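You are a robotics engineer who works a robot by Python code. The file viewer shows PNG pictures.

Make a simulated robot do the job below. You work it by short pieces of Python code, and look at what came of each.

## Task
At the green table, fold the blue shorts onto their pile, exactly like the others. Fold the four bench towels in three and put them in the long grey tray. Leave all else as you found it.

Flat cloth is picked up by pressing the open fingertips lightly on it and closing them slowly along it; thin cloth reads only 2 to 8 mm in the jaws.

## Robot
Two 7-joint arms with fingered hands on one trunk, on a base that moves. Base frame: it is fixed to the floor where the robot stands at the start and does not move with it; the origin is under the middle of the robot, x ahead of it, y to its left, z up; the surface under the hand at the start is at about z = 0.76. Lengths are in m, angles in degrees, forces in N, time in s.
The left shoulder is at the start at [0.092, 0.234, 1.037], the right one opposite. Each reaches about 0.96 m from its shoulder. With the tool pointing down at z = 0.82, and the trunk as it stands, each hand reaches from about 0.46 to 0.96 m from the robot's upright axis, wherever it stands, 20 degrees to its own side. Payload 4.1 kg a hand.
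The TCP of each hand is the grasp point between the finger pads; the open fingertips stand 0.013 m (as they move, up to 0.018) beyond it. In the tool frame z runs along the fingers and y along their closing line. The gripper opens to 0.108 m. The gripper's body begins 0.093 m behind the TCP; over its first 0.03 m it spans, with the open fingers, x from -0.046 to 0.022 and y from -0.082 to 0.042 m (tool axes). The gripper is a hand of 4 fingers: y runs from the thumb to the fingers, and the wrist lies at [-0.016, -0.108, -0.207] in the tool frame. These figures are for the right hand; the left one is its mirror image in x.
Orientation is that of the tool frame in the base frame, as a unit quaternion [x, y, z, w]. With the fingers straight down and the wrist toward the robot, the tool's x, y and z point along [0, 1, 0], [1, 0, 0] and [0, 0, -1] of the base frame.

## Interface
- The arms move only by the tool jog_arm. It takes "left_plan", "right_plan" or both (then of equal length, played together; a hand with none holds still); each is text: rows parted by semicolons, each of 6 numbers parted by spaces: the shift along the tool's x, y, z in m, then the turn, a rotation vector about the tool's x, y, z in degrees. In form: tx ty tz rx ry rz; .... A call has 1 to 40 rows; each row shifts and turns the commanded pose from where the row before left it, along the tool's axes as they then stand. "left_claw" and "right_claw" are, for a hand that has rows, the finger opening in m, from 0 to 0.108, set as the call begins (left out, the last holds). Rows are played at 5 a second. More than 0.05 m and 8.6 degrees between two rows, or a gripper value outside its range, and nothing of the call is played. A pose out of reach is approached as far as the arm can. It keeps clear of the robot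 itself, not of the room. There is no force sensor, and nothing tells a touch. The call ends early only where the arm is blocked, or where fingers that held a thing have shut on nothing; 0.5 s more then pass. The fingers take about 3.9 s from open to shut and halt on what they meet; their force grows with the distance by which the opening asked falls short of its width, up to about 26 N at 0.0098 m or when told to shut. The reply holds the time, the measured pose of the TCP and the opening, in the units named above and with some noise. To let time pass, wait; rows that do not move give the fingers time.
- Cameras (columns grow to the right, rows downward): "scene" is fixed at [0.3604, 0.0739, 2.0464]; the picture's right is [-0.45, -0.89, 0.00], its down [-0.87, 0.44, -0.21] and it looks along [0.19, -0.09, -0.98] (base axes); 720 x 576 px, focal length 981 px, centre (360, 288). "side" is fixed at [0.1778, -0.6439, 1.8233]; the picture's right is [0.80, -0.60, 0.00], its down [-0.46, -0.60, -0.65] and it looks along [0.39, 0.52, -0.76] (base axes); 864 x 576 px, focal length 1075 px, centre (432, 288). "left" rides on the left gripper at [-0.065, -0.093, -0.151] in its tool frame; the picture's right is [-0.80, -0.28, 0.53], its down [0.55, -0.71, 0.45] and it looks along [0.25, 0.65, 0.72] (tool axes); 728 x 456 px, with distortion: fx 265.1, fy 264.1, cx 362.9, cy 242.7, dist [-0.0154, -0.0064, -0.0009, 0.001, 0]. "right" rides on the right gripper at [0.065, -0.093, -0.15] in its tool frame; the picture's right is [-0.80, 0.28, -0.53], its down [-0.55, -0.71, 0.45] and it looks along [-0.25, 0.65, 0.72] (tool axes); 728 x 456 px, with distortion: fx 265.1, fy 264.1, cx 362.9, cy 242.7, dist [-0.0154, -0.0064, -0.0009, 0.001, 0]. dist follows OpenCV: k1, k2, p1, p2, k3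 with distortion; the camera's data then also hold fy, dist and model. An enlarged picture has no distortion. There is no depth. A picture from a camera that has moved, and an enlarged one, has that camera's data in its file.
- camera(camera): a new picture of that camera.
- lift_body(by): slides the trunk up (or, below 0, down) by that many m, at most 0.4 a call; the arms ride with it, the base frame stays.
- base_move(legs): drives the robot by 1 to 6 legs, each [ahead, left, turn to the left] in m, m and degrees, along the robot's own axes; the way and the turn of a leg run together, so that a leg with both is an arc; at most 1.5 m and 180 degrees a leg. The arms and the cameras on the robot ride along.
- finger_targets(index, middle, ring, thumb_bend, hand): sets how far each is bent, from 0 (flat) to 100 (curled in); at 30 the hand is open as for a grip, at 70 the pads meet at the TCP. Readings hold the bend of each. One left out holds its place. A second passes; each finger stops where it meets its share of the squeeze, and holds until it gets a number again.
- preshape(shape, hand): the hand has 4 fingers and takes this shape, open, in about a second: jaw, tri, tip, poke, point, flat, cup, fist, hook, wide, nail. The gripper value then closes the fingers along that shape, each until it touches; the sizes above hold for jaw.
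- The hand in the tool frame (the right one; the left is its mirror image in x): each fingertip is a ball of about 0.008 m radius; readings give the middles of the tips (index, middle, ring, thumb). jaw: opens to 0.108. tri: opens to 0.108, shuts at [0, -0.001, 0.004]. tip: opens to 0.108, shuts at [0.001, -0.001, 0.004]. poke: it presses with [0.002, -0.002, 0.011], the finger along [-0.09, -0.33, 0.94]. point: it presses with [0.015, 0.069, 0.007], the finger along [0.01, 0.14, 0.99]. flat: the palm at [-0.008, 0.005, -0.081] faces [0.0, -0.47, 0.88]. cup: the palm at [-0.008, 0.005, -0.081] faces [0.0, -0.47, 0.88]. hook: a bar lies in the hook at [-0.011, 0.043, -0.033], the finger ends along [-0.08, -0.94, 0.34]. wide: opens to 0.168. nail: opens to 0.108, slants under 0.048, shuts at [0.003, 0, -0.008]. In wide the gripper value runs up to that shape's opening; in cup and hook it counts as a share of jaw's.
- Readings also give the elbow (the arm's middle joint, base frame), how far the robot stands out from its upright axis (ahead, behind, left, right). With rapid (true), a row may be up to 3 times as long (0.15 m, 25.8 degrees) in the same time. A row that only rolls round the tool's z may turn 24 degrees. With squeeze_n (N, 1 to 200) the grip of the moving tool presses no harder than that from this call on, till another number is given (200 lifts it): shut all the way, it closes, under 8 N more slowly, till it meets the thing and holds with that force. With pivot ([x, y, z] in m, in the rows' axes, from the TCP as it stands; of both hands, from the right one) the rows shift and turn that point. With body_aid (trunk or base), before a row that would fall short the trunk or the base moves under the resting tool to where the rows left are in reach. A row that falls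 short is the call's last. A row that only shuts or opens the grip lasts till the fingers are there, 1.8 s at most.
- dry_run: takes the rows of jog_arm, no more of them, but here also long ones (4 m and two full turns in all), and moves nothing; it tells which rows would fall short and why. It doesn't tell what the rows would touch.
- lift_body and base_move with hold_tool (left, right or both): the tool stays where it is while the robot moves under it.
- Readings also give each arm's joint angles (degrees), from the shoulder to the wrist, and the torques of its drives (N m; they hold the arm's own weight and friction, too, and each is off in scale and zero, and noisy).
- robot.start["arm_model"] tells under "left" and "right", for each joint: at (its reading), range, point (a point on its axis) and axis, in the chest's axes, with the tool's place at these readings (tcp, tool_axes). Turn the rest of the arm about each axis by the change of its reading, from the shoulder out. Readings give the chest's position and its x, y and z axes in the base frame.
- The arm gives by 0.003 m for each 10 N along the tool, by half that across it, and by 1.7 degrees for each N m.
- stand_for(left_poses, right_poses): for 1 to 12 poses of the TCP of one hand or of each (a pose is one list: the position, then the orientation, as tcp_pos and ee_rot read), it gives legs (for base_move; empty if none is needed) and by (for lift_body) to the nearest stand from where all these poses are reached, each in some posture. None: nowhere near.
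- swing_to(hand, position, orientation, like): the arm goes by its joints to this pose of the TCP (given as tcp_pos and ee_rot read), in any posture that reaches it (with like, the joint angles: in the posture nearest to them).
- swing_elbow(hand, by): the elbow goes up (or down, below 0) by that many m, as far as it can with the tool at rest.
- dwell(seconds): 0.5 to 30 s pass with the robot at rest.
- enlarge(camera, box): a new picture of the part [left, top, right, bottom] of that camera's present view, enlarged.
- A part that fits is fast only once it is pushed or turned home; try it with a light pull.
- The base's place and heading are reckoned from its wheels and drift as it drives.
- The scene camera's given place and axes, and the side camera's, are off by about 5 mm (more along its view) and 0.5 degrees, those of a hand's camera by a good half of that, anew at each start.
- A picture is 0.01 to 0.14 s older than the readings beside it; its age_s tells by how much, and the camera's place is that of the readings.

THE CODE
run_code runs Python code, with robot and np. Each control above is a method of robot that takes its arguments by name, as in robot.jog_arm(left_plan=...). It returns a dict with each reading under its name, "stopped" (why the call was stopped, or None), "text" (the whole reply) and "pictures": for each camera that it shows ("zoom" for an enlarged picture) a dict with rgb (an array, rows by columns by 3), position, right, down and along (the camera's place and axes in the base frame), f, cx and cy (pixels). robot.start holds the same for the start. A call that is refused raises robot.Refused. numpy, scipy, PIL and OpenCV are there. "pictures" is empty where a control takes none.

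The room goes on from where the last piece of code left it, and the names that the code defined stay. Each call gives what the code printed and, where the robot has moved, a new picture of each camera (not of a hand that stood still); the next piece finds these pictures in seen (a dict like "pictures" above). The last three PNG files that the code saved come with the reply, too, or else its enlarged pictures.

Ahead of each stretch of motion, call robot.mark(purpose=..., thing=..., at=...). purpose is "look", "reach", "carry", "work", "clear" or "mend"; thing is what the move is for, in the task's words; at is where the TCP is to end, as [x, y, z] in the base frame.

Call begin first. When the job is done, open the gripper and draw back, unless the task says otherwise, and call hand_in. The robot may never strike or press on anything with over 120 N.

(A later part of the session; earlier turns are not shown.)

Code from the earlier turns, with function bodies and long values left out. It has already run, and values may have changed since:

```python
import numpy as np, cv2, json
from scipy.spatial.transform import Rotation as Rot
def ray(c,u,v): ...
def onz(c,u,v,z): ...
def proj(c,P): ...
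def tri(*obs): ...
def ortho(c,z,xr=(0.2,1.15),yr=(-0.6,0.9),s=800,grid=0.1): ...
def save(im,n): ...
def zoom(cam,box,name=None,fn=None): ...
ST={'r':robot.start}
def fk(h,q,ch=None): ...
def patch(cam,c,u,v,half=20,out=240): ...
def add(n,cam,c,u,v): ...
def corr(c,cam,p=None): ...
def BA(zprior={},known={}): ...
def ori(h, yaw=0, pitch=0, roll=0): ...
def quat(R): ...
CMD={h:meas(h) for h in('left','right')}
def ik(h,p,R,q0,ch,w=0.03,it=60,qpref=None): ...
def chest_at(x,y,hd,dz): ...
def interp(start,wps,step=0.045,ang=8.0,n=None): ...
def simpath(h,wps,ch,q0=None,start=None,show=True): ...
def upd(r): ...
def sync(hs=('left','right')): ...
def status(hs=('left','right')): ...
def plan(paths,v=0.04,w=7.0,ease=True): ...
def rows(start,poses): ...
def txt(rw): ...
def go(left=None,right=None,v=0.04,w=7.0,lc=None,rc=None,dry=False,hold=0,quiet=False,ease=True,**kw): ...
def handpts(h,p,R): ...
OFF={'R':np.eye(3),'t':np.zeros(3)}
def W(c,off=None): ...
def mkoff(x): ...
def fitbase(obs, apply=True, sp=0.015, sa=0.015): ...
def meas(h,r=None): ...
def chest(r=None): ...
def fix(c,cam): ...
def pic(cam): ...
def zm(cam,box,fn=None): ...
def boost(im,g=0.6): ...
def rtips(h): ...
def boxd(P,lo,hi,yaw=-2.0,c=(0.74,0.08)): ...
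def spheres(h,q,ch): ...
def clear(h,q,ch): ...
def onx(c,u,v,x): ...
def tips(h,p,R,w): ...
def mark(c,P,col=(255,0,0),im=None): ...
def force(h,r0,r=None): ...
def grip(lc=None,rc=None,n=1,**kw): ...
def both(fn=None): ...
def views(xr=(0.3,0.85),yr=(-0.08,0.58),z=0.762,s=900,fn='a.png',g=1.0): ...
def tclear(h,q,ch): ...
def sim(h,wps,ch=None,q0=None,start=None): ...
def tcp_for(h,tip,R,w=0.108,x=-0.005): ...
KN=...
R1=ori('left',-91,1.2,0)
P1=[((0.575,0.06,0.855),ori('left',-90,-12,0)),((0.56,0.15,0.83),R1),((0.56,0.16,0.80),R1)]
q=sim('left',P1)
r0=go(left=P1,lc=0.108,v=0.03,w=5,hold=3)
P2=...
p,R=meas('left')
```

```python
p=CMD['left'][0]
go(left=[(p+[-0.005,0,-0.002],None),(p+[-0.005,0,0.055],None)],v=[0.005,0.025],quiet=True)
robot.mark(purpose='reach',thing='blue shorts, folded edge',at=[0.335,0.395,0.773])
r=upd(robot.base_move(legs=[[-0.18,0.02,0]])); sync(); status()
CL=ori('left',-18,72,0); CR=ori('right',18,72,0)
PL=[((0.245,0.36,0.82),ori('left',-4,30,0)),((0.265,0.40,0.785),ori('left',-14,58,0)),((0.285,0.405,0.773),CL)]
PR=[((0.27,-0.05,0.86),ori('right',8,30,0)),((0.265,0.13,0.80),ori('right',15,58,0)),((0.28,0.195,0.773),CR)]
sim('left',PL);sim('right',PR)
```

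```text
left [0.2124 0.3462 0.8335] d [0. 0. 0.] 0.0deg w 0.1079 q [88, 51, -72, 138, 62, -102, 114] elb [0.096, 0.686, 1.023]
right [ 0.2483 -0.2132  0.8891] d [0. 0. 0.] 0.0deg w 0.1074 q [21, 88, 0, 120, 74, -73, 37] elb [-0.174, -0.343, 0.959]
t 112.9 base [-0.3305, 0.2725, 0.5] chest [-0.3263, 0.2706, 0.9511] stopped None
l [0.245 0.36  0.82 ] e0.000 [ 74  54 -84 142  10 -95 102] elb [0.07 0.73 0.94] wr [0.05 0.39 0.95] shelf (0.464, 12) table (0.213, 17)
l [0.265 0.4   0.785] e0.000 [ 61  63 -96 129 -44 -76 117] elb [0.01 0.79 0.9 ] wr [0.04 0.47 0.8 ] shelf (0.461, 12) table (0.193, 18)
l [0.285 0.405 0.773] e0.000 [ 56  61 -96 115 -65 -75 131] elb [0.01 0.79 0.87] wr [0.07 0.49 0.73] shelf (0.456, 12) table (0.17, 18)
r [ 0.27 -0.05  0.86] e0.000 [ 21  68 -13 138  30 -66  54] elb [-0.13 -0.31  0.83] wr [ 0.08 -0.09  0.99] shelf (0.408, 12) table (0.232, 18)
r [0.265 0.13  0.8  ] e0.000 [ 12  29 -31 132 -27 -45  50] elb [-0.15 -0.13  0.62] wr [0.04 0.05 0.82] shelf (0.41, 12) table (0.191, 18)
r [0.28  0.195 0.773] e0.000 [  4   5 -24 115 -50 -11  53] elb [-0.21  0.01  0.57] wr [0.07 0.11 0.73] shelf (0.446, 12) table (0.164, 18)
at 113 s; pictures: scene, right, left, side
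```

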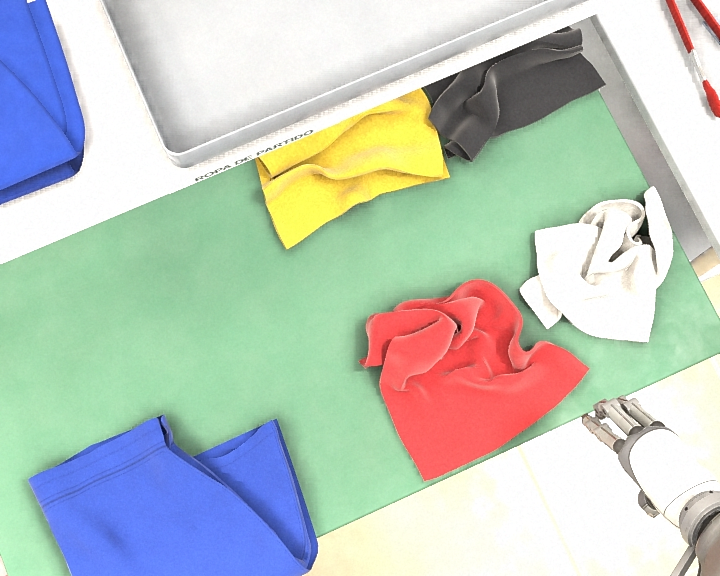

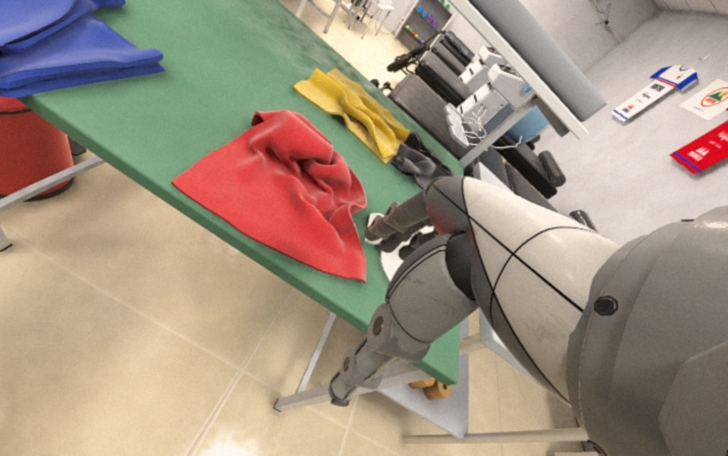

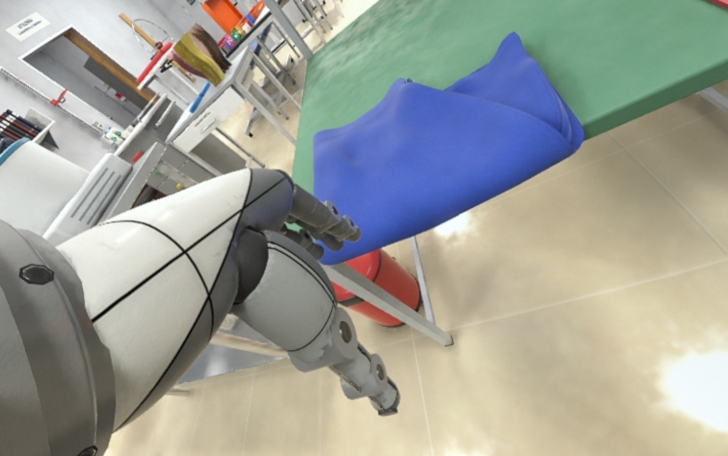

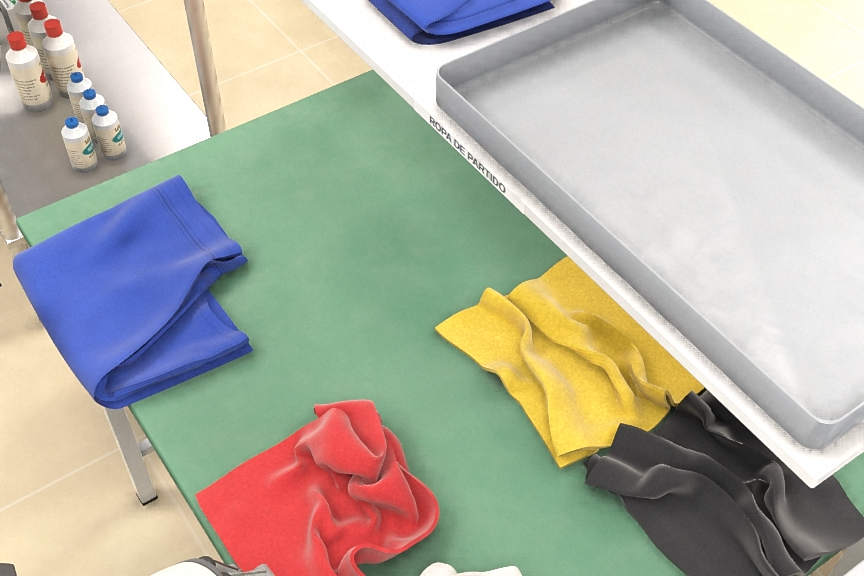

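```python
def tilesheet(items,half=10,out=160,fn='a.png'):
    # items: (label, camname, cam(dict, world), point)
    T=[];info=[]
    for lab,cam,c,P in items:
        u,v=proj(c,np.array(P)); im=patch(cam,c,u,v,half,out).copy()
        cv2.line(im,(out//2,0),(out//2,10),(255,0,255),1);cv2.line(im,(0,out//2),(10,out//2),(255,0,255),1);cv2.circle(im,(out//2,out//2),1,(255,0,255),-1)
        cv2.putText(im,lab,(2,out-5),0,0.4,(255,0,255),1);T.append(im);info.append((cam,c,u,v,P,2*half/out,out))
    save(np.hstack(T),fn); return info
def unW(c):
    return W(c,{'R':OFF['R'].T,'t':-OFF['R'].T@OFF['t']})
def fit_from(info,px,**kw):
    obs=[]
    for i,(it,p) in enumerate(zip(info,px)):
        if p is None: continue
        cam,c,u,v,P,s,out=it; obs.append((unW(c),u+(p[0]-i*out-out/2)*s,v+(p[1]-out/2)*s,P))
    fitbase(obs,**kw)
rk=pic('right'); lk=pic('left')
sc=pic('scene');sd=pic('side')
info=tilesheet([(k,'right',rk,KN[k]) for k in('redL','redR','yL','yR')])
```

```text
at 113 s; pictures: a.png
```

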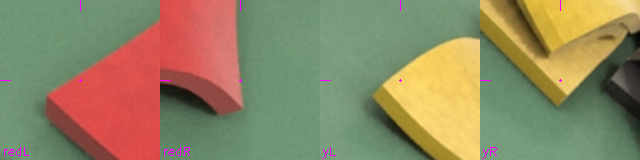

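```python
fit_from(info,[(48,97),(241,106),(383,84),(565,94)]); status()
PL=[((0.25,0.365,0.82),ori('left',-4,30,0)),((0.268,0.40,0.787),ori('left',-14,58,0)),((0.28,0.412,0.773),CL)]
PR=[((0.265,-0.06,0.86),ori('right',8,30,0)),((0.265,0.11,0.805),ori('right',15,58,0)),((0.275,0.19,0.773),CR)]
go(left=PL,right=PR,dry=True)
```

```text
offset mm,deg [6.4 0.8] -0.04 res mm [ 0.3  1.2 -1.3  0.1  2.1  0.7 -2.5 -1.2]
left [0.2189 0.3466 0.8335] d [0. 0. 0.] 0.0deg w 0.1079 q [88, 51, -72, 138, 62, -102, 114] elb [0.096, 0.686, 1.023]
right [ 0.2545 -0.2127  0.8891] d [0. 0. 0.] 0.0deg w 0.1074 q [21, 88, 0, 120, 74, -73, 37] elb [-0.174, -0.343, 0.959]
t 112.9 base [-0.3305, 0.2725, 0.5] chest [-0.3263, 0.2706, 0.9511] stopped None
13 rows every row is in reach
left fingertips at the last pose, as now bent (base frame): [[0.292, 0.401, 0.828], [0.298, 0.418, 0.831], [0.3, 0.436, 0.832], [0.259, 0.427, 0.715]]
right fingertips at the last pose, as now bent (base frame): [[0.287, 0.21, 0.831], [0.293, 0.193, 0.831], [0.296, 0.174, 0.832], [0.255, 0.182, 0.715]]
at 113 s; pictures: scene, side
```

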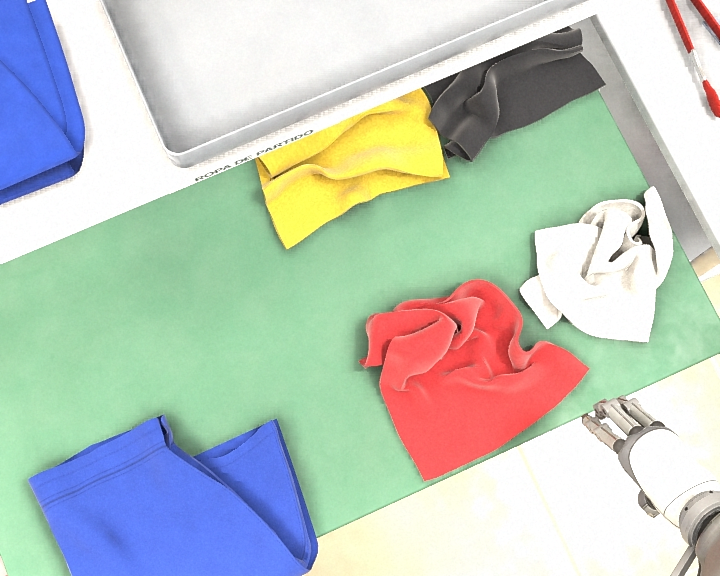

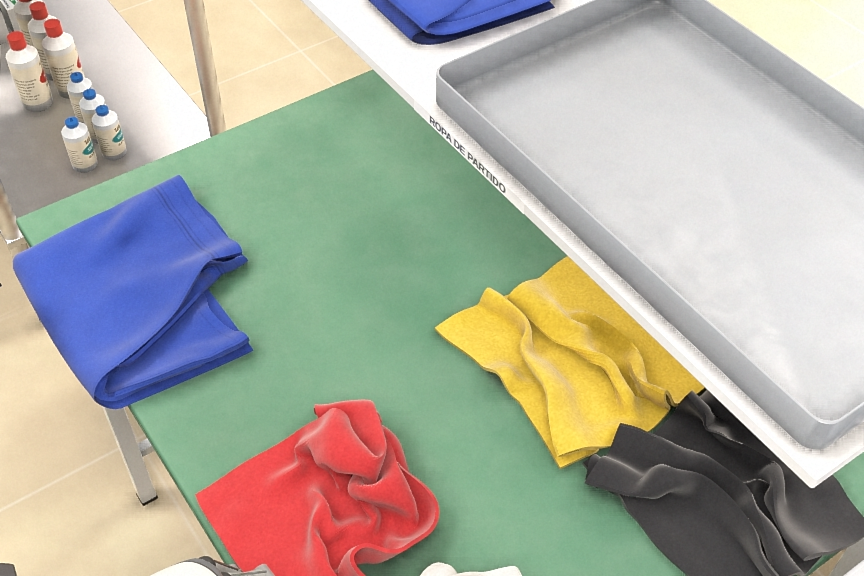

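```python
go(left=PL,right=PR,lc=0.062,rc=0.062,v=0.045,w=7)
lk=pic('left');rk=pic('right')
```

```text
left [0.2795 0.4119 0.7731] d [-0.5 -0.1  0.1] 0.1deg w 0.0621 q [57, 62, -98, 118, -65, -77, 131] elb [-0.0, 0.795, 0.879]
right [0.2738 0.191  0.7739] d [-1.2  1.   0.9] 0.4deg w 0.0633 q [2, 6, -24, 118, -48, -11, 51] elb [-0.219, 0.005, 0.57]
t 116.6 base [-0.3304, 0.2725, 0.5] chest [-0.3269, 0.2729, 0.951] stopped None
at 117 s; pictures: scene, right, left, side
```

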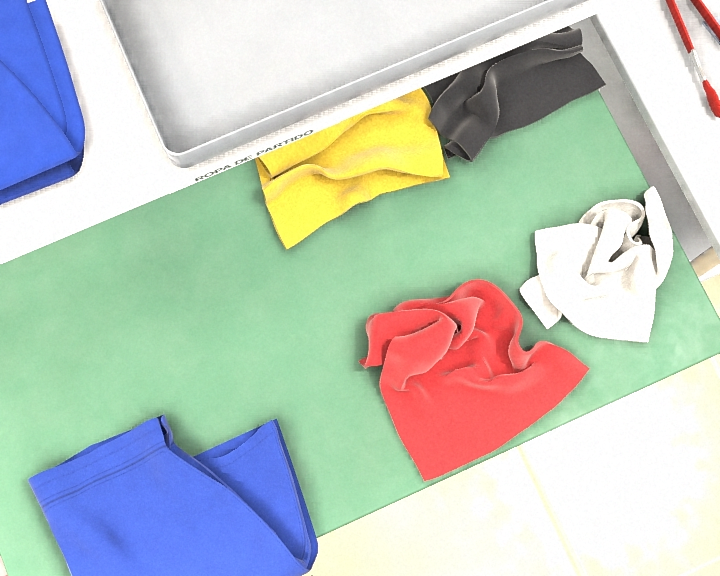

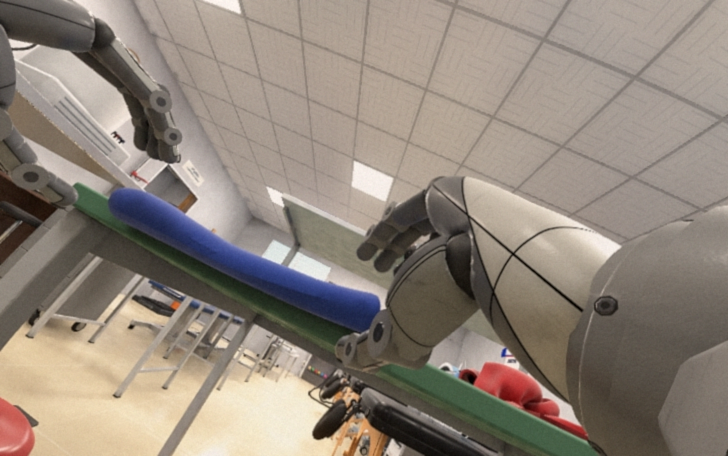

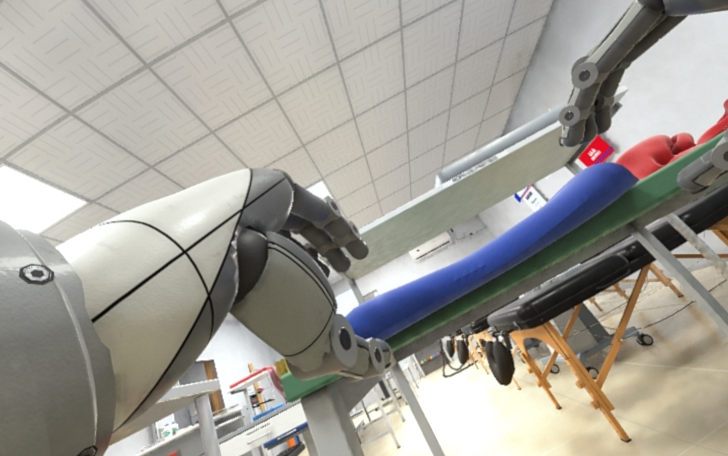

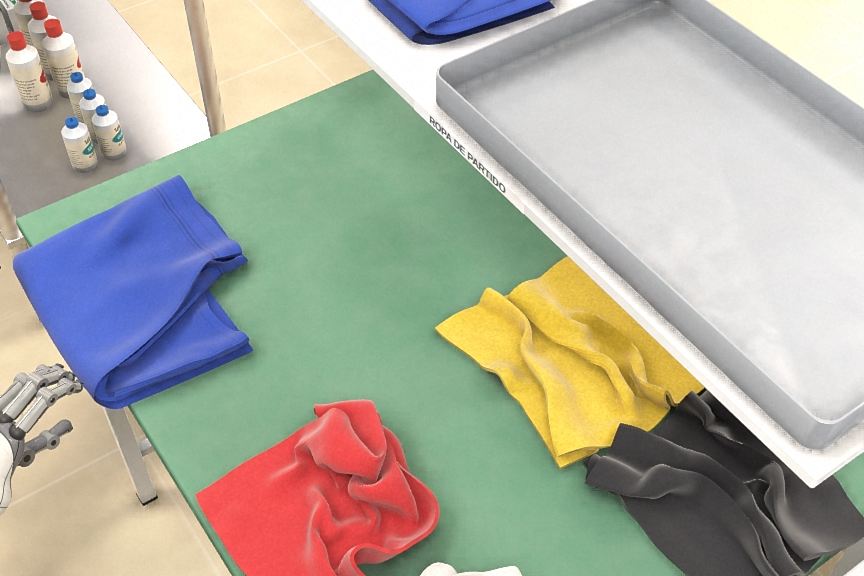

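```python
sd=zm('side',[0,330,170,443]); save(mark(sd,rtips('right')),'b.png')
go(left=[((0.335,0.398,0.772),CL)],right=[((0.329,0.21,0.772),CR)],v=0.015)
A=both()
grip(0,0,n=1); print(ST['r']['left_fingertips'],ST['r']['right_fingertips'])
save(np.vstack([A,both()]),'a.png')
```

```text
left [0.3349 0.3985 0.7722] d [-0.1  0.5  0.2] 0.1deg w 0.0621 q [60, 58, -96, 109, -62, -72, 135] elb [0.024, 0.773, 0.88]
right [0.3289 0.2111 0.7727] d [-0.1  1.1  0.7] 0.3deg w 0.0633 q [8, 2, -22, 108, -47, -9, 50] elb [-0.172, 0.035, 0.577]
t 118.0 base [-0.3304, 0.2724, 0.5] chest [-0.3265, 0.273, 0.951] stopped None
left w 0.0 [68.0, 70.0, 71.0, 66.0] d [-1.1 -0.4  2.7] [0.7765 0.7585] None 121.1
right w 0.0 [67.0, 70.0, 71.0, 69.0] d [-1.   1.1  2. ] [0.7771 0.76  ] None 121.1
[[-0.0091, 0.0036, 0.0054], [0.0075, 0.0037, 0.0062], [0.0277, 0.0021, -0.0003], [0.0, -0.0158, 0.0039]] [[0.0088, 0.0048, 0.0047], [-0.0108, 0.0057, 0.0047], [-0.0284, 0.0024, 0.0013], [0.0001, -0.0134, 0.0039]]
at 121 s; pictures: scene, right, left, side, b.png, a.png
```

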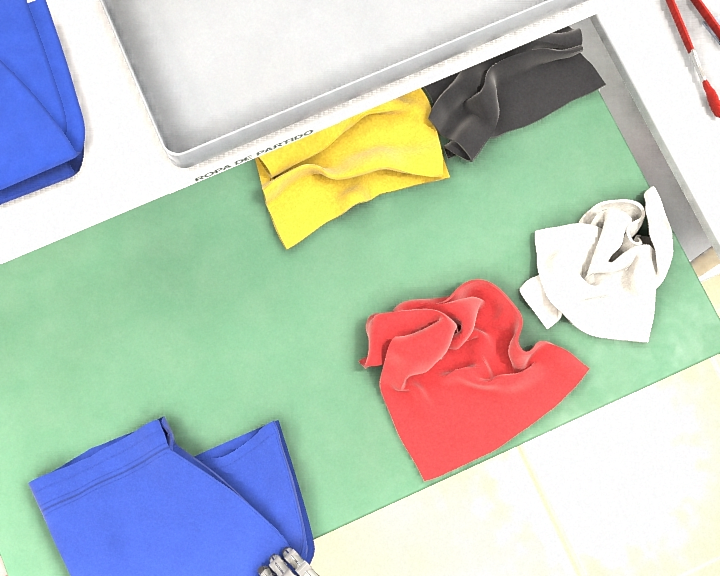

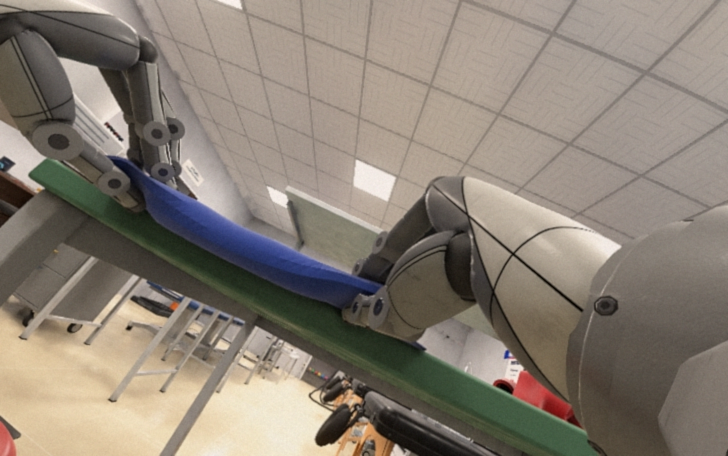

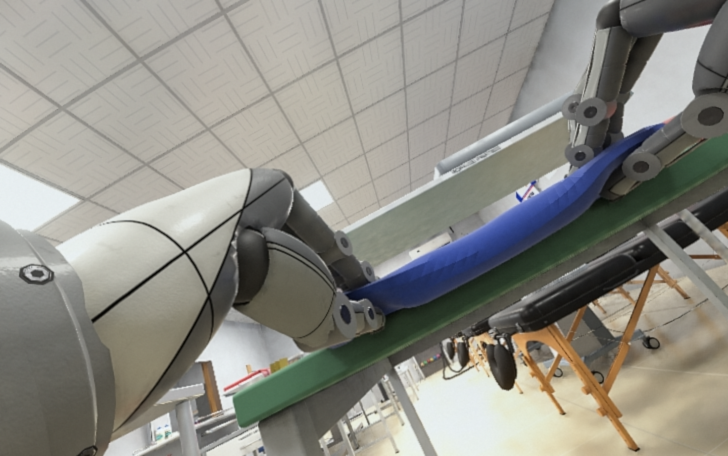

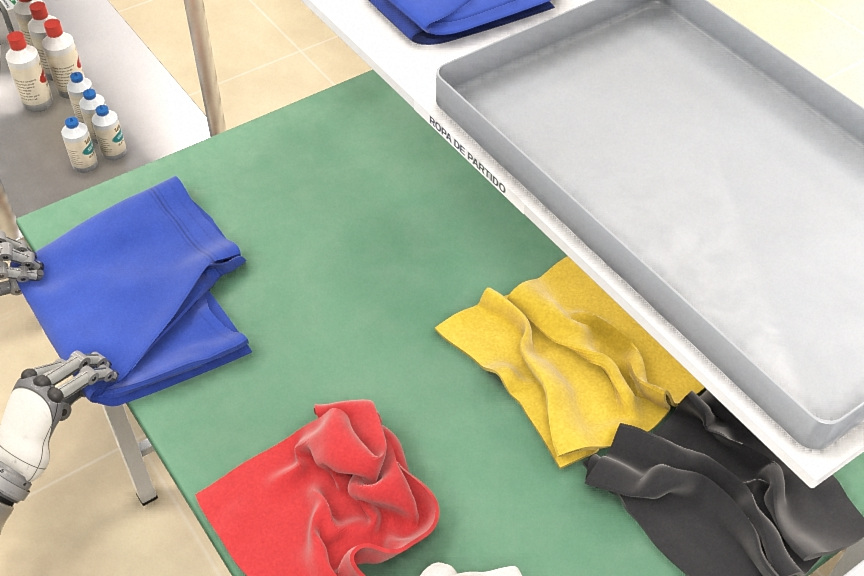

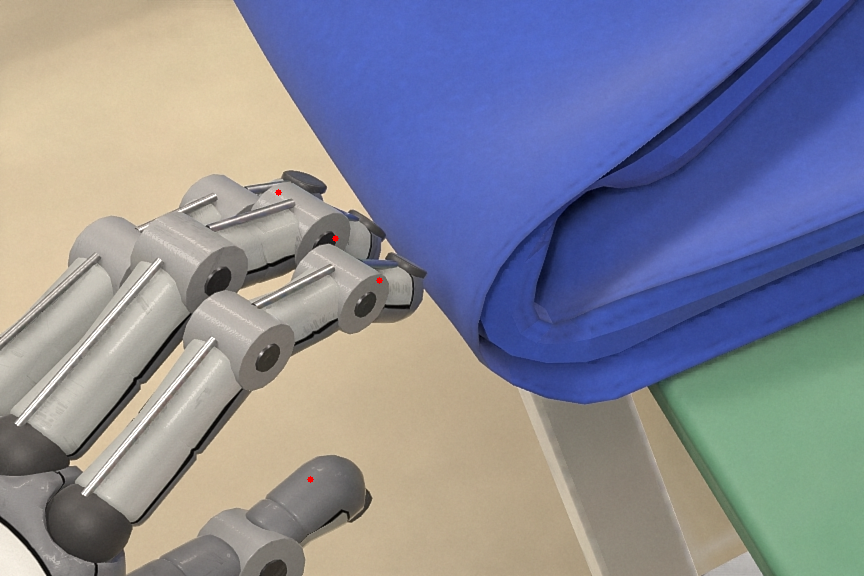

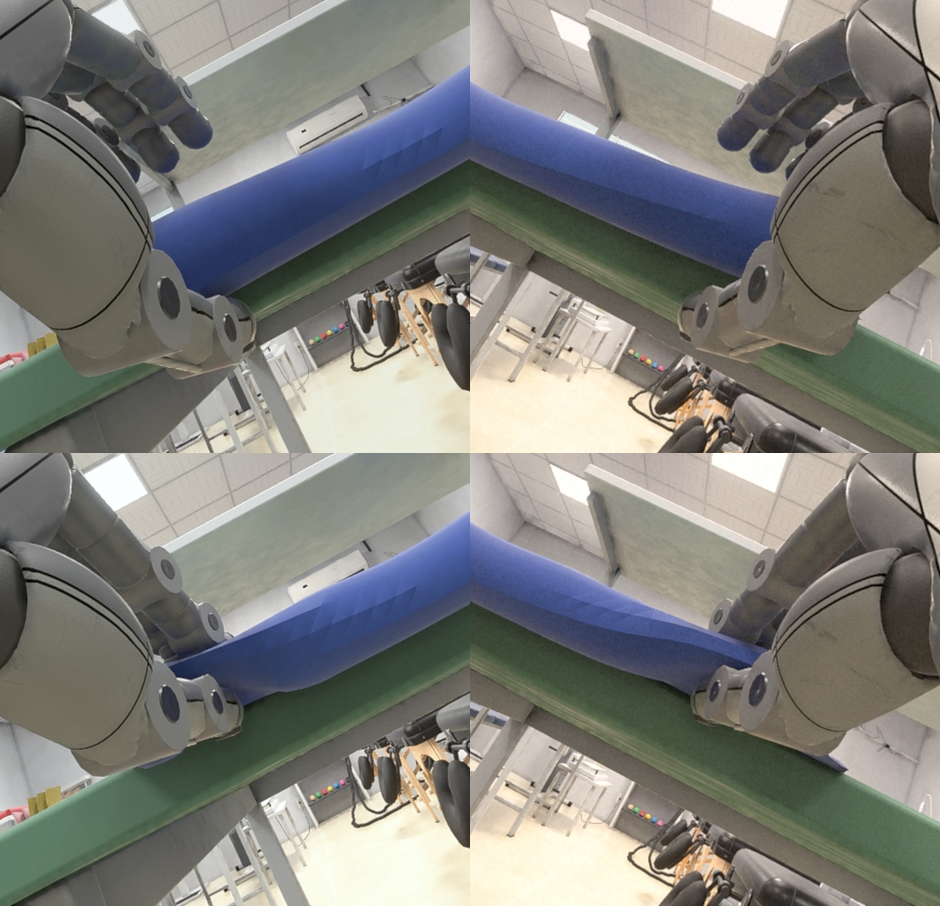

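```python
robot.mark(purpose='carry',thing='blue shorts, onto their pile',at=[0.84,0.31,1.11])
def tilt(R,d): return Rot.from_euler('y',d,degrees=True).as_matrix()@R   # d>0 tips the fingers down
pl,pr=CMD['left'][0].copy(),CMD['right'][0].copy()
def pair(dx,z,d,dy=0): return (np.array([pl[0]+dx,pl[1]+dy,z]),tilt(CL,d)),(np.array([pr[0]+dx,pr[1]+dy,z]),tilt(CR,d))
W_=[pair(0.0,0.79,2),pair(0.04,0.85,16),pair(0.10,0.92,28)]
PL=[w[0] for w in W_];PR=[w[1] for w in W_]
sim('left',PL);sim('right',PR)
go(left=PL,right=PR,v=0.025,w=5)
r=upd(robot.lift_body(by=0.40)); sync(); status()
```

```text
l [0.335 0.398 0.79 ] e0.000 [ 62  59 -96 111 -58 -71 133] elb [0.03 0.78 0.89] wr [0.12 0.48 0.76] shelf (0.402, 12) table (0.143, 18)
l [0.375 0.398 0.85 ] e0.000 [ 73  65 -93 116 -33 -58 128] elb [0.04 0.78 0.96] wr [0.16 0.48 0.87] shelf (0.333, 12) table (0.137, 2)
l [0.435 0.398 0.92 ] e0.000 [ 88  65 -95 110  -5 -43 120] elb [0.05 0.76 1.04] wr [0.23 0.48 0.99] shelf (0.249, 12) table (0.132, 2)
r [0.329 0.21  0.79 ] e0.000 [ 12   7 -25 111 -44 -18  52] elb [-0.14  0.    0.58] wr [0.11 0.12 0.76] shelf (0.4, 12) table (0.139, 3)
r [0.369 0.21  0.85 ] e0.000 [ 31  21 -32 117 -18 -49  51] elb [-0.02 -0.06  0.66] wr [0.15 0.12 0.87] shelf (0.331, 12) table (0.132, 3)
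r [0.429 0.21  0.92 ] e0.000 [ 49  25 -29 111   5 -65  49] elb [ 0.07 -0.06  0.75] wr [0.22 0.12 0.99] shelf (0.247, 12) table (0.143, 3)
left [0.4348 0.3977 0.9205] d [-0.2 -0.3  0.5] 0.3deg w 0.0 q [88, 66, -94, 111, -5, -44, 119] elb [0.034, 0.767, 1.04]
right [0.4282 0.2111 0.9214] d [-0.8  1.1  1.4] 0.2deg w 0.0 q [49, 24, -28, 112, 5, -66, 48] elb [0.065, -0.06, 0.748]
t 123.7 base [-0.3304, 0.2724, 0.5] chest [-0.3253, 0.2727, 0.9501] stopped None
left [0.4354 0.3977 1.32  ] d [0. 0. 0.] 0.0deg w 0.0 q [88, 66, -94, 112, -5, -44, 119] elb [0.034, 0.767, 1.44]
right [0.4284 0.2113 1.3203] d [0. 0. 0.] 0.0deg w 0.0 q [49, 24, -29, 112, 4, -66, 49] elb [0.064, -0.062, 1.148]
t 129.1 base [-0.3304, 0.2724, 0.5] chest [-0.3231, 0.2729, 1.3512] stopped None
at 129 s; pictures: scene, right, left, side
```

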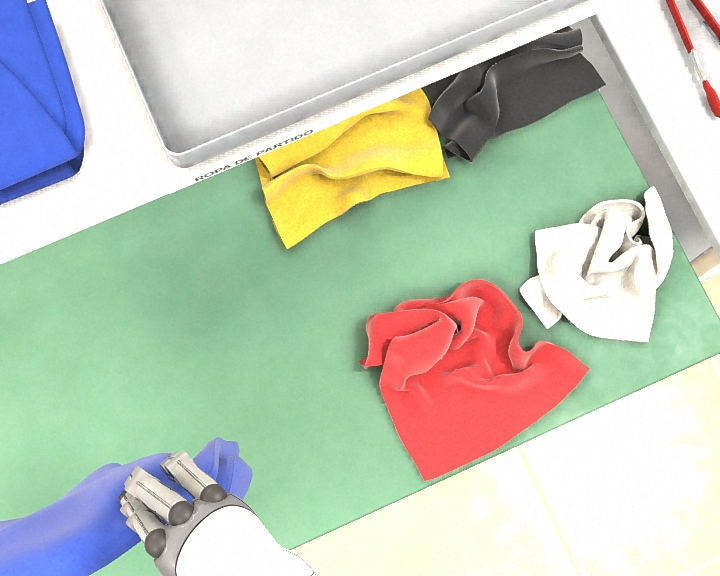

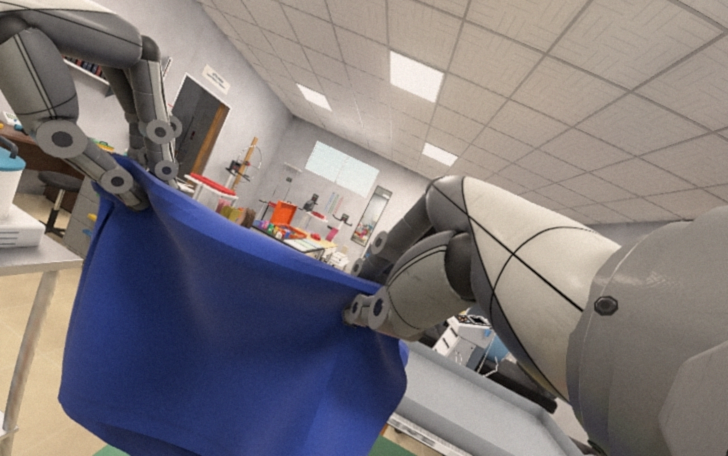

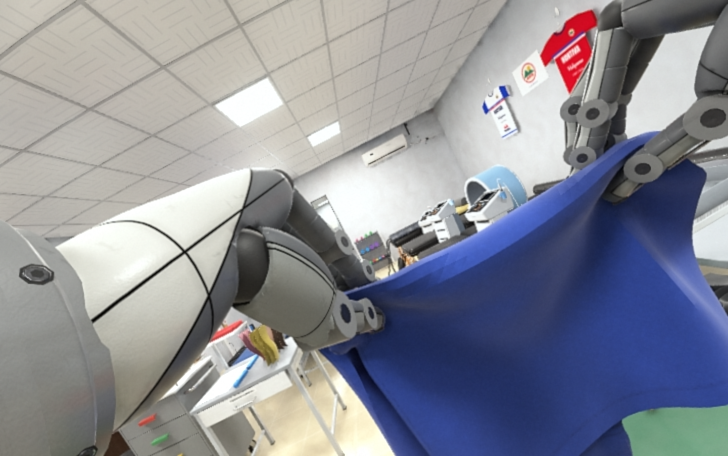

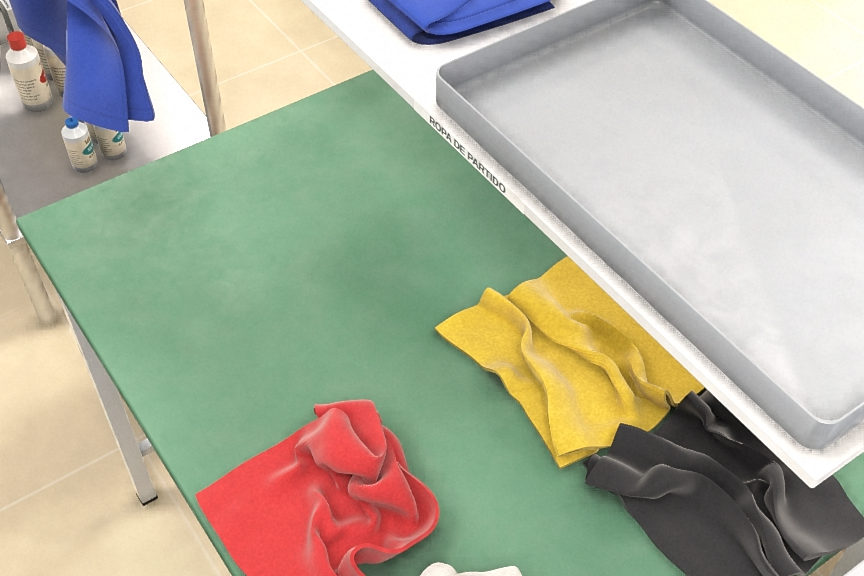

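```python
a=zm('side',[0,0,220,147]); save(boost(a['rgb'],0.65),'a.png')
lk=pic('left');rk=pic('right'); save(boost(np.hstack([rk['rgb'][100:,:500],lk['rgb'][100:,228:]]),0.55),'b.png')
for P in([0.46,0.13,1.16],[0.46,0.21,1.16],[0.46,0.27,1.09],[0.46,0.445,1.09],[0.46,0.41,1.16]): print(P,proj(a,np.array(P)).round(0),proj(rk,np.array(P)).round(0),proj(lk,np.array(P)).round(0))
```

```text
[0.46, 0.13, 1.16] [649. 435.] [364. 484.] [701. 302.]
[0.46, 0.21, 1.16] [497. 267.] [285. 442.] [632. 346.]
[0.46, 0.27, 1.09] [448. 364.] [199. 469.] [602. 442.]
[0.46, 0.445, 1.09] [177.  55.] [ 52. 377.] [432. 539.]
[0.46, 0.41, 1.16] [164. -99.] [101. 336.] [434. 460.]
at 130 s; pictures: a.png, b.png
```

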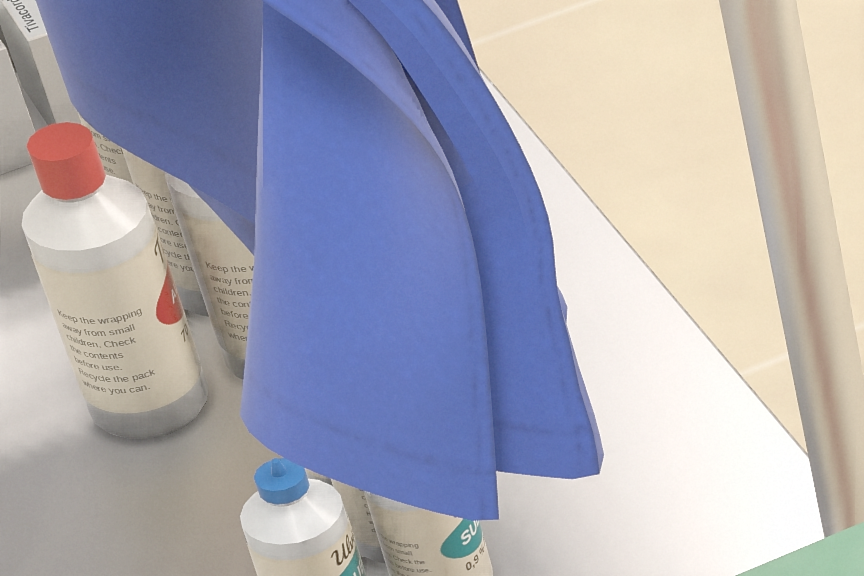

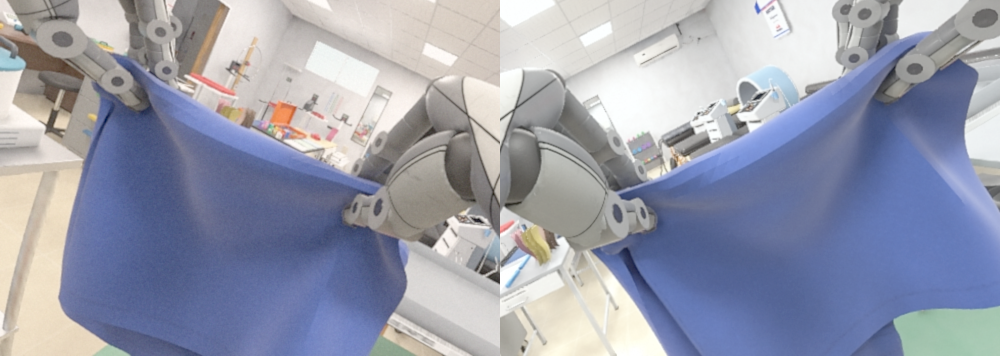

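```python
W_=[pair(0.15,1.365,28)]
go(left=[w[0] for w in W_],right=[w[1] for w in W_],v=0.02,quiet=True)
r=upd(robot.base_move(legs=[[0.45,-0.033,0]])); sync(); status(); print(r['text'][:200])
```

```text
left [0.9525 0.3594 1.3655] d [0. 0. 0.] 0.0deg w 0.0 q [93, 64, -94, 102, 2, -37, 116] elb [0.517, 0.712, 1.462]
right [0.9459 0.1719 1.3661] d [0. 0. 0.] 0.0deg w 0.0 q [57, 25, -27, 102, 10, -63, 46] elb [0.562, -0.085, 1.195]
t 136.6 base [0.1426, 0.24, 0.2] chest [0.1457, 0.2404, 1.3513] stopped None
clock: 136.6
left_tcp_pos: [0.9459, 0.3659, 1.3655]
left_ee_rot: [0.717, 0.578, 0.177, 0.348]
left_grip_width: 0.0
left_shape: jaw
left_bend: [69.0, 70.0, 72.0, 67.0]
left_fingertips: [[-0.0092, 0.002
at 137 s; pictures: scene, right, left, side
```

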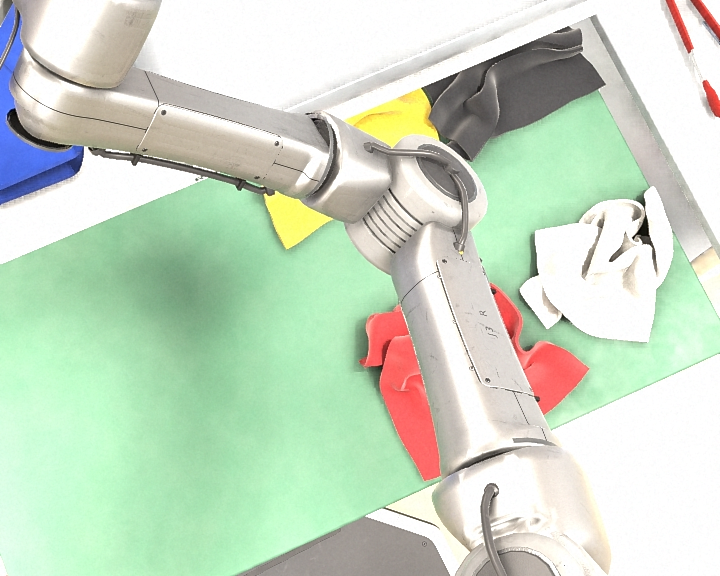

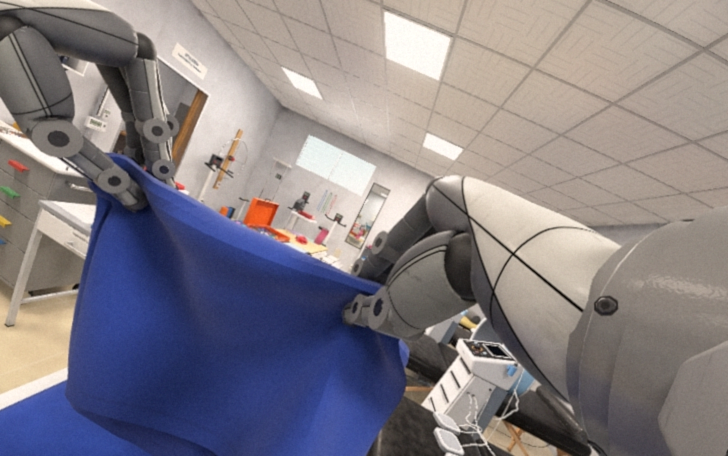

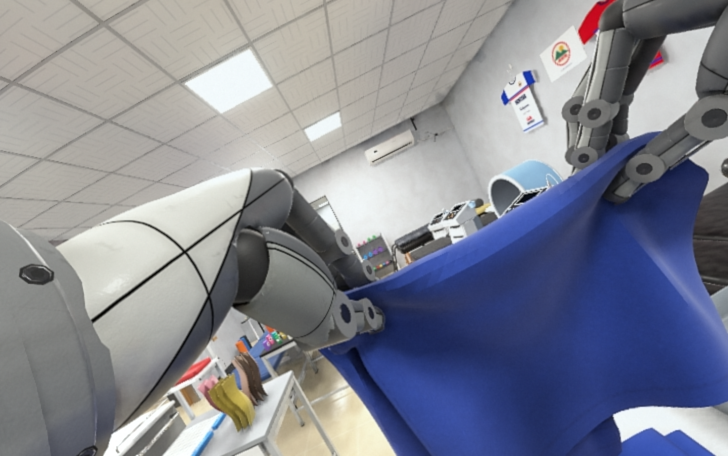

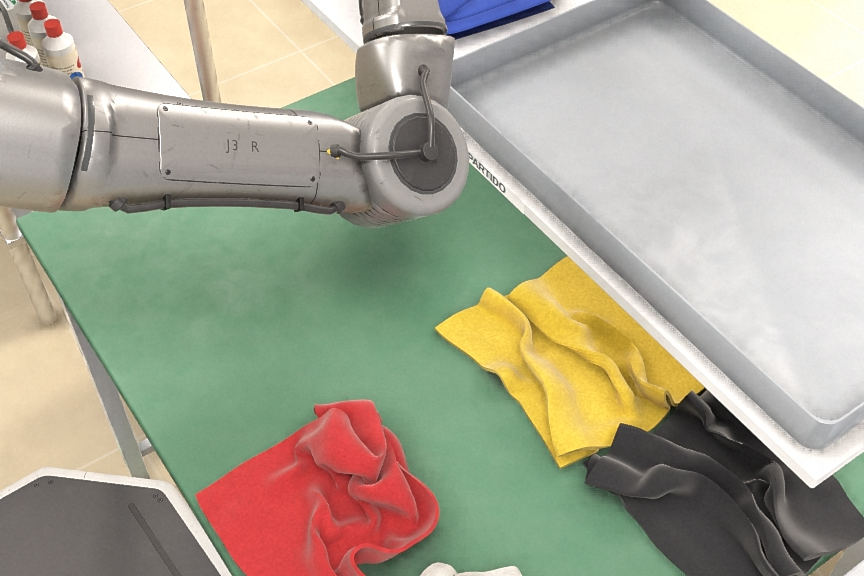

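```python
lk=pic('left');rk=pic('right')
KN.update(ph1=[0.989,0.1451,1.0706],ph2=[1.0025,0.1631,1.0734],pwl=[1.081,0.447,1.08])
info=tilesheet([('ph1','left',lk,KN['ph1']),('ph2','left',lk,KN['ph2']),('pwl','right',rk,KN['pwl'])],half=20,out=240)
```

```text
at 140 s; pictures: a.png
```

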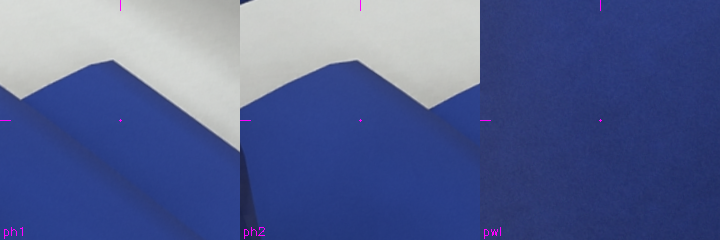

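```python
fit_from(info,[(112,61),(356,61),None],sa=0.005); status()
rk=pic('right'); print('pile left edge',onz(rk,2,408,1.08).round(3),onz(rk,64,381,1.08).round(3),'shelf left edge',onz(rk,2,392,1.05).round(3),onz(rk,64,368,1.05).round(3))
Rz=Rot.from_euler('z',-1.5,degrees=True).as_matrix()
def pair2(x,z,d,y=0.307):
    c=np.array([x,y-0.025*(x-0.84),z]); hv=Rz@np.array([0.003,0.094,0])
    return (c+hv,Rz@tilt(CL,d)),(c-hv,Rz@tilt(CR,d))
W1=[pair2(1.05,1.355,28),pair2(1.115,1.33,28),pair2(1.118,1.275,28)]
W2=[pair2(1.08,1.25,30),pair2(1.0,1.205,30),pair2(0.92,1.155,26),pair2(0.86,1.12,20)]
sim('left',[w[0] for w in W1+W2]);sim('right',[w[1] for w in W1+W2])
a={'left_plan':txt(rows(CMD['left'],[w[0] for w in W1+W2])),'right_plan':txt(rows(CMD['right'],[w[1] for w in W1+W2]))}
print(robot.dry_run(**a)['text'][:300])
```

```text
offset mm,deg [-8.   8.7] 0.05 res mm [ 0.1 -0.1 -0.1  0.2]
left [0.9444 0.3688 1.3655] d [0. 0. 0.] 0.0deg w 0.0 q [93, 64, -94, 102, 2, -37, 116] elb [0.517, 0.712, 1.462]
right [0.9379 0.1812 1.3661] d [0. 0. 0.] 0.0deg w 0.0 q [57, 25, -27, 102, 10, -63, 46] elb [0.562, -0.085, 1.195]
t 136.6 base [0.1426, 0.24, 0.2] chest [0.1457, 0.2404, 1.3513] stopped None
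pile left edge [0.959 0.45  1.08 ] [1.019 0.446 1.08 ] shelf left edge [0.99  0.494 1.05 ] [1.057 0.489 1.05 ]
l [1.055 0.396 1.355] e0.000 [ 89  52 -91  71   0 -17 115] elb [0.56 0.67 1.42] wr [0.85 0.49 1.42] shelf (0.234, 2) table (0.528, 2)
l [1.12  0.394 1.33 ] e0.000 [ 85  40 -86  46  -1  -4 111] elb [0.6  0.6  1.38] wr [0.92 0.49 1.4 ] shelf (0.207, 2) table (0.501, 2)
l [1.123 0.394 1.275] e0.000 [ 77  36 -75  43  -8  -3 106] elb [0.6  0.59 1.32] wr [0.92 0.49 1.34] shelf (0.151, 2) table (0.445, 2)
l [1.085 0.395 1.25 ] e0.000 [ 75  43 -79  58  -8 -11 110] elb [0.58 0.64 1.33] wr [0.88 0.49 1.32] shelf (0.135, 2) table (0.428, 2)
l [1.005 0.397 1.205] e0.000 [ 67  51 -76  80 -15 -24 113] elb [0.54 0.7  1.3 ] wr [0.8  0.49 1.28] shelf (0.091, 2) table (0.384, 2)
l [0.925 0.399 1.155] e0.000 [ 54  55 -70  94 -30 -33 117] elb [0.49 0.74 1.25] wr [0.72 0.49 1.21] shelf (0.037, 2) table (0.321, 2)
l [0.865 0.4   1.12 ] e0.000 [ 42  55 -65 100 -48 -37 122] elb [0.45 0.75 1.2 ] wr [0.65 0.49 1.16] shelf (0.003, 16) table (0.268, 2)
r [1.045 0.208 1.355] e0.000 [ 66  18 -29  74   9 -47  45] elb [ 0.59 -0.02  1.24] wr [0.84 0.13 1.42] shelf (0.128, 4) table (0.367, 4)
r [1.11  0.206 1.33 ] e0.000 [ 73  15 -30  51  12 -32  43] elb [0.6  0.02 1.27] wr [0.9  0.13 1.4 ] shelf (0.137, 4) table (0.412, 4)
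r [1.113 0.206 1.275] e0.000 [ 69  13 -29  48   7 -27  45] elb [0.59 0.02 1.25] wr [0.9  0.13 1.34] shelf (0.127, 7) table (0.413, 4)
r [1.075 0.207 1.25 ] e0.000 [ 62  14 -29  62   4 -35  46] elb [ 0.58 -0.    1.2 ] wr [0.87 0.13 1.32] shelf (0.103, 8) table (0.371, 4)
r [0.995 0.209 1.205] e0.000 [ 49  15 -29  82  -3 -43  48] elb [ 0.53 -0.03  1.13] wr [0.79 0.13 1.28] shelf (0.073, 9) table (0.294, 4)
r [0.915 0.211 1.155] e0.000 [ 34  13 -31  96 -16 -42  50] elb [ 0.46 -0.04  1.06] wr [0.7  0.13 1.21] shelf (0.041, 16) table (0.223, 4)
r [0.855 0.213 1.12 ] e0.000 [ 22   9 -31 101 -31 -34  52] elb [ 0.38 -0.03  1.01] wr [0.64 0.13 1.16] shelf (0.003, 16) table (0.175, 4)
every row is in reach
left fingertips at the last pose, as now bent (base frame): [[0.87, 0.387, 1.12], [0.878, 0.406, 1.118], [0.874, 0.423, 1.117], [0.861, 0.398, 1.105]]
right fingertips at the last pose, as now bent (base frame): [[0.862, 0.22, 1.122], [0.866, 0.205, 1.12], [0.865, 0.183, 1.117]
at 141 s; pictures: scene, side
```

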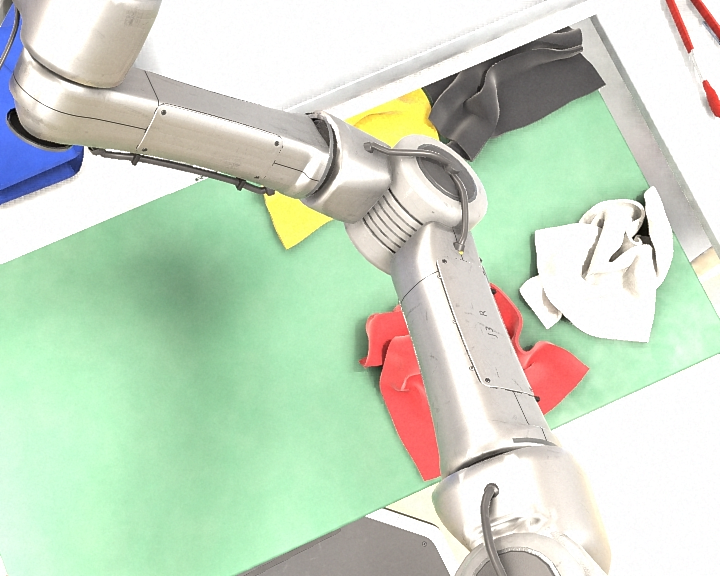

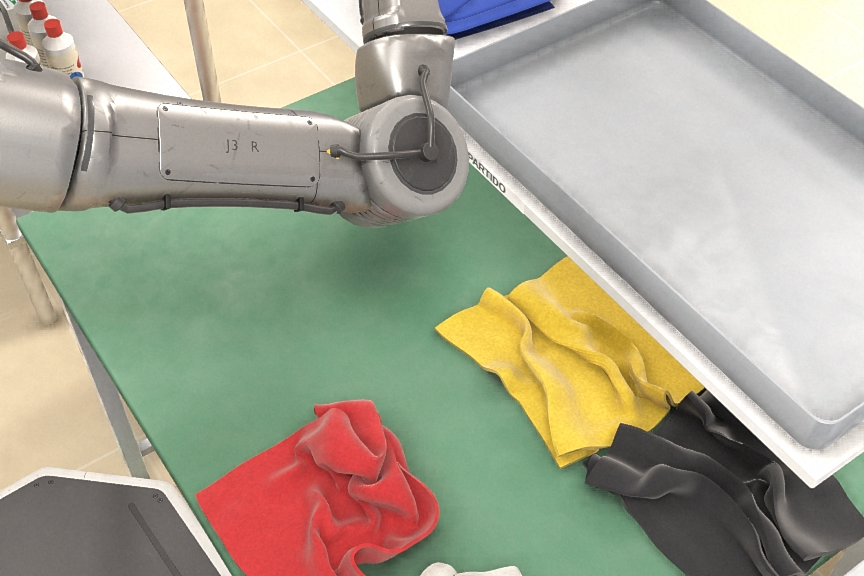

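```python
go(left=[w[0] for w in W1],right=[w[1] for w in W1],v=0.025,w=5,hold=2)
lk=pic('left');rk=pic('right'); save(boost(np.hstack([rk['rgb'][100:,:500],lk['rgb'][100:,228:]]),0.55),'b.png')
```

```text
left [1.1236 0.3942 1.2757] d [0.2 0.3 0.7] 0.3deg w 0.0 q [77, 37, -75, 46, -5, -6, 103] elb [0.593, 0.593, 1.327]
right [1.1128 0.2061 1.275 ] d [ 0.3 -0.1  0. ] 0.3deg w 0.0 q [68, 12, -28, 50, 7, -28, 43] elb [0.593, 0.016, 1.2429]
t 144.8 base [0.1425, 0.24, 0.2] chest [0.1473, 0.2404, 1.3514] stopped None
at 145 s; pictures: scene, right, left, side, b.png
```

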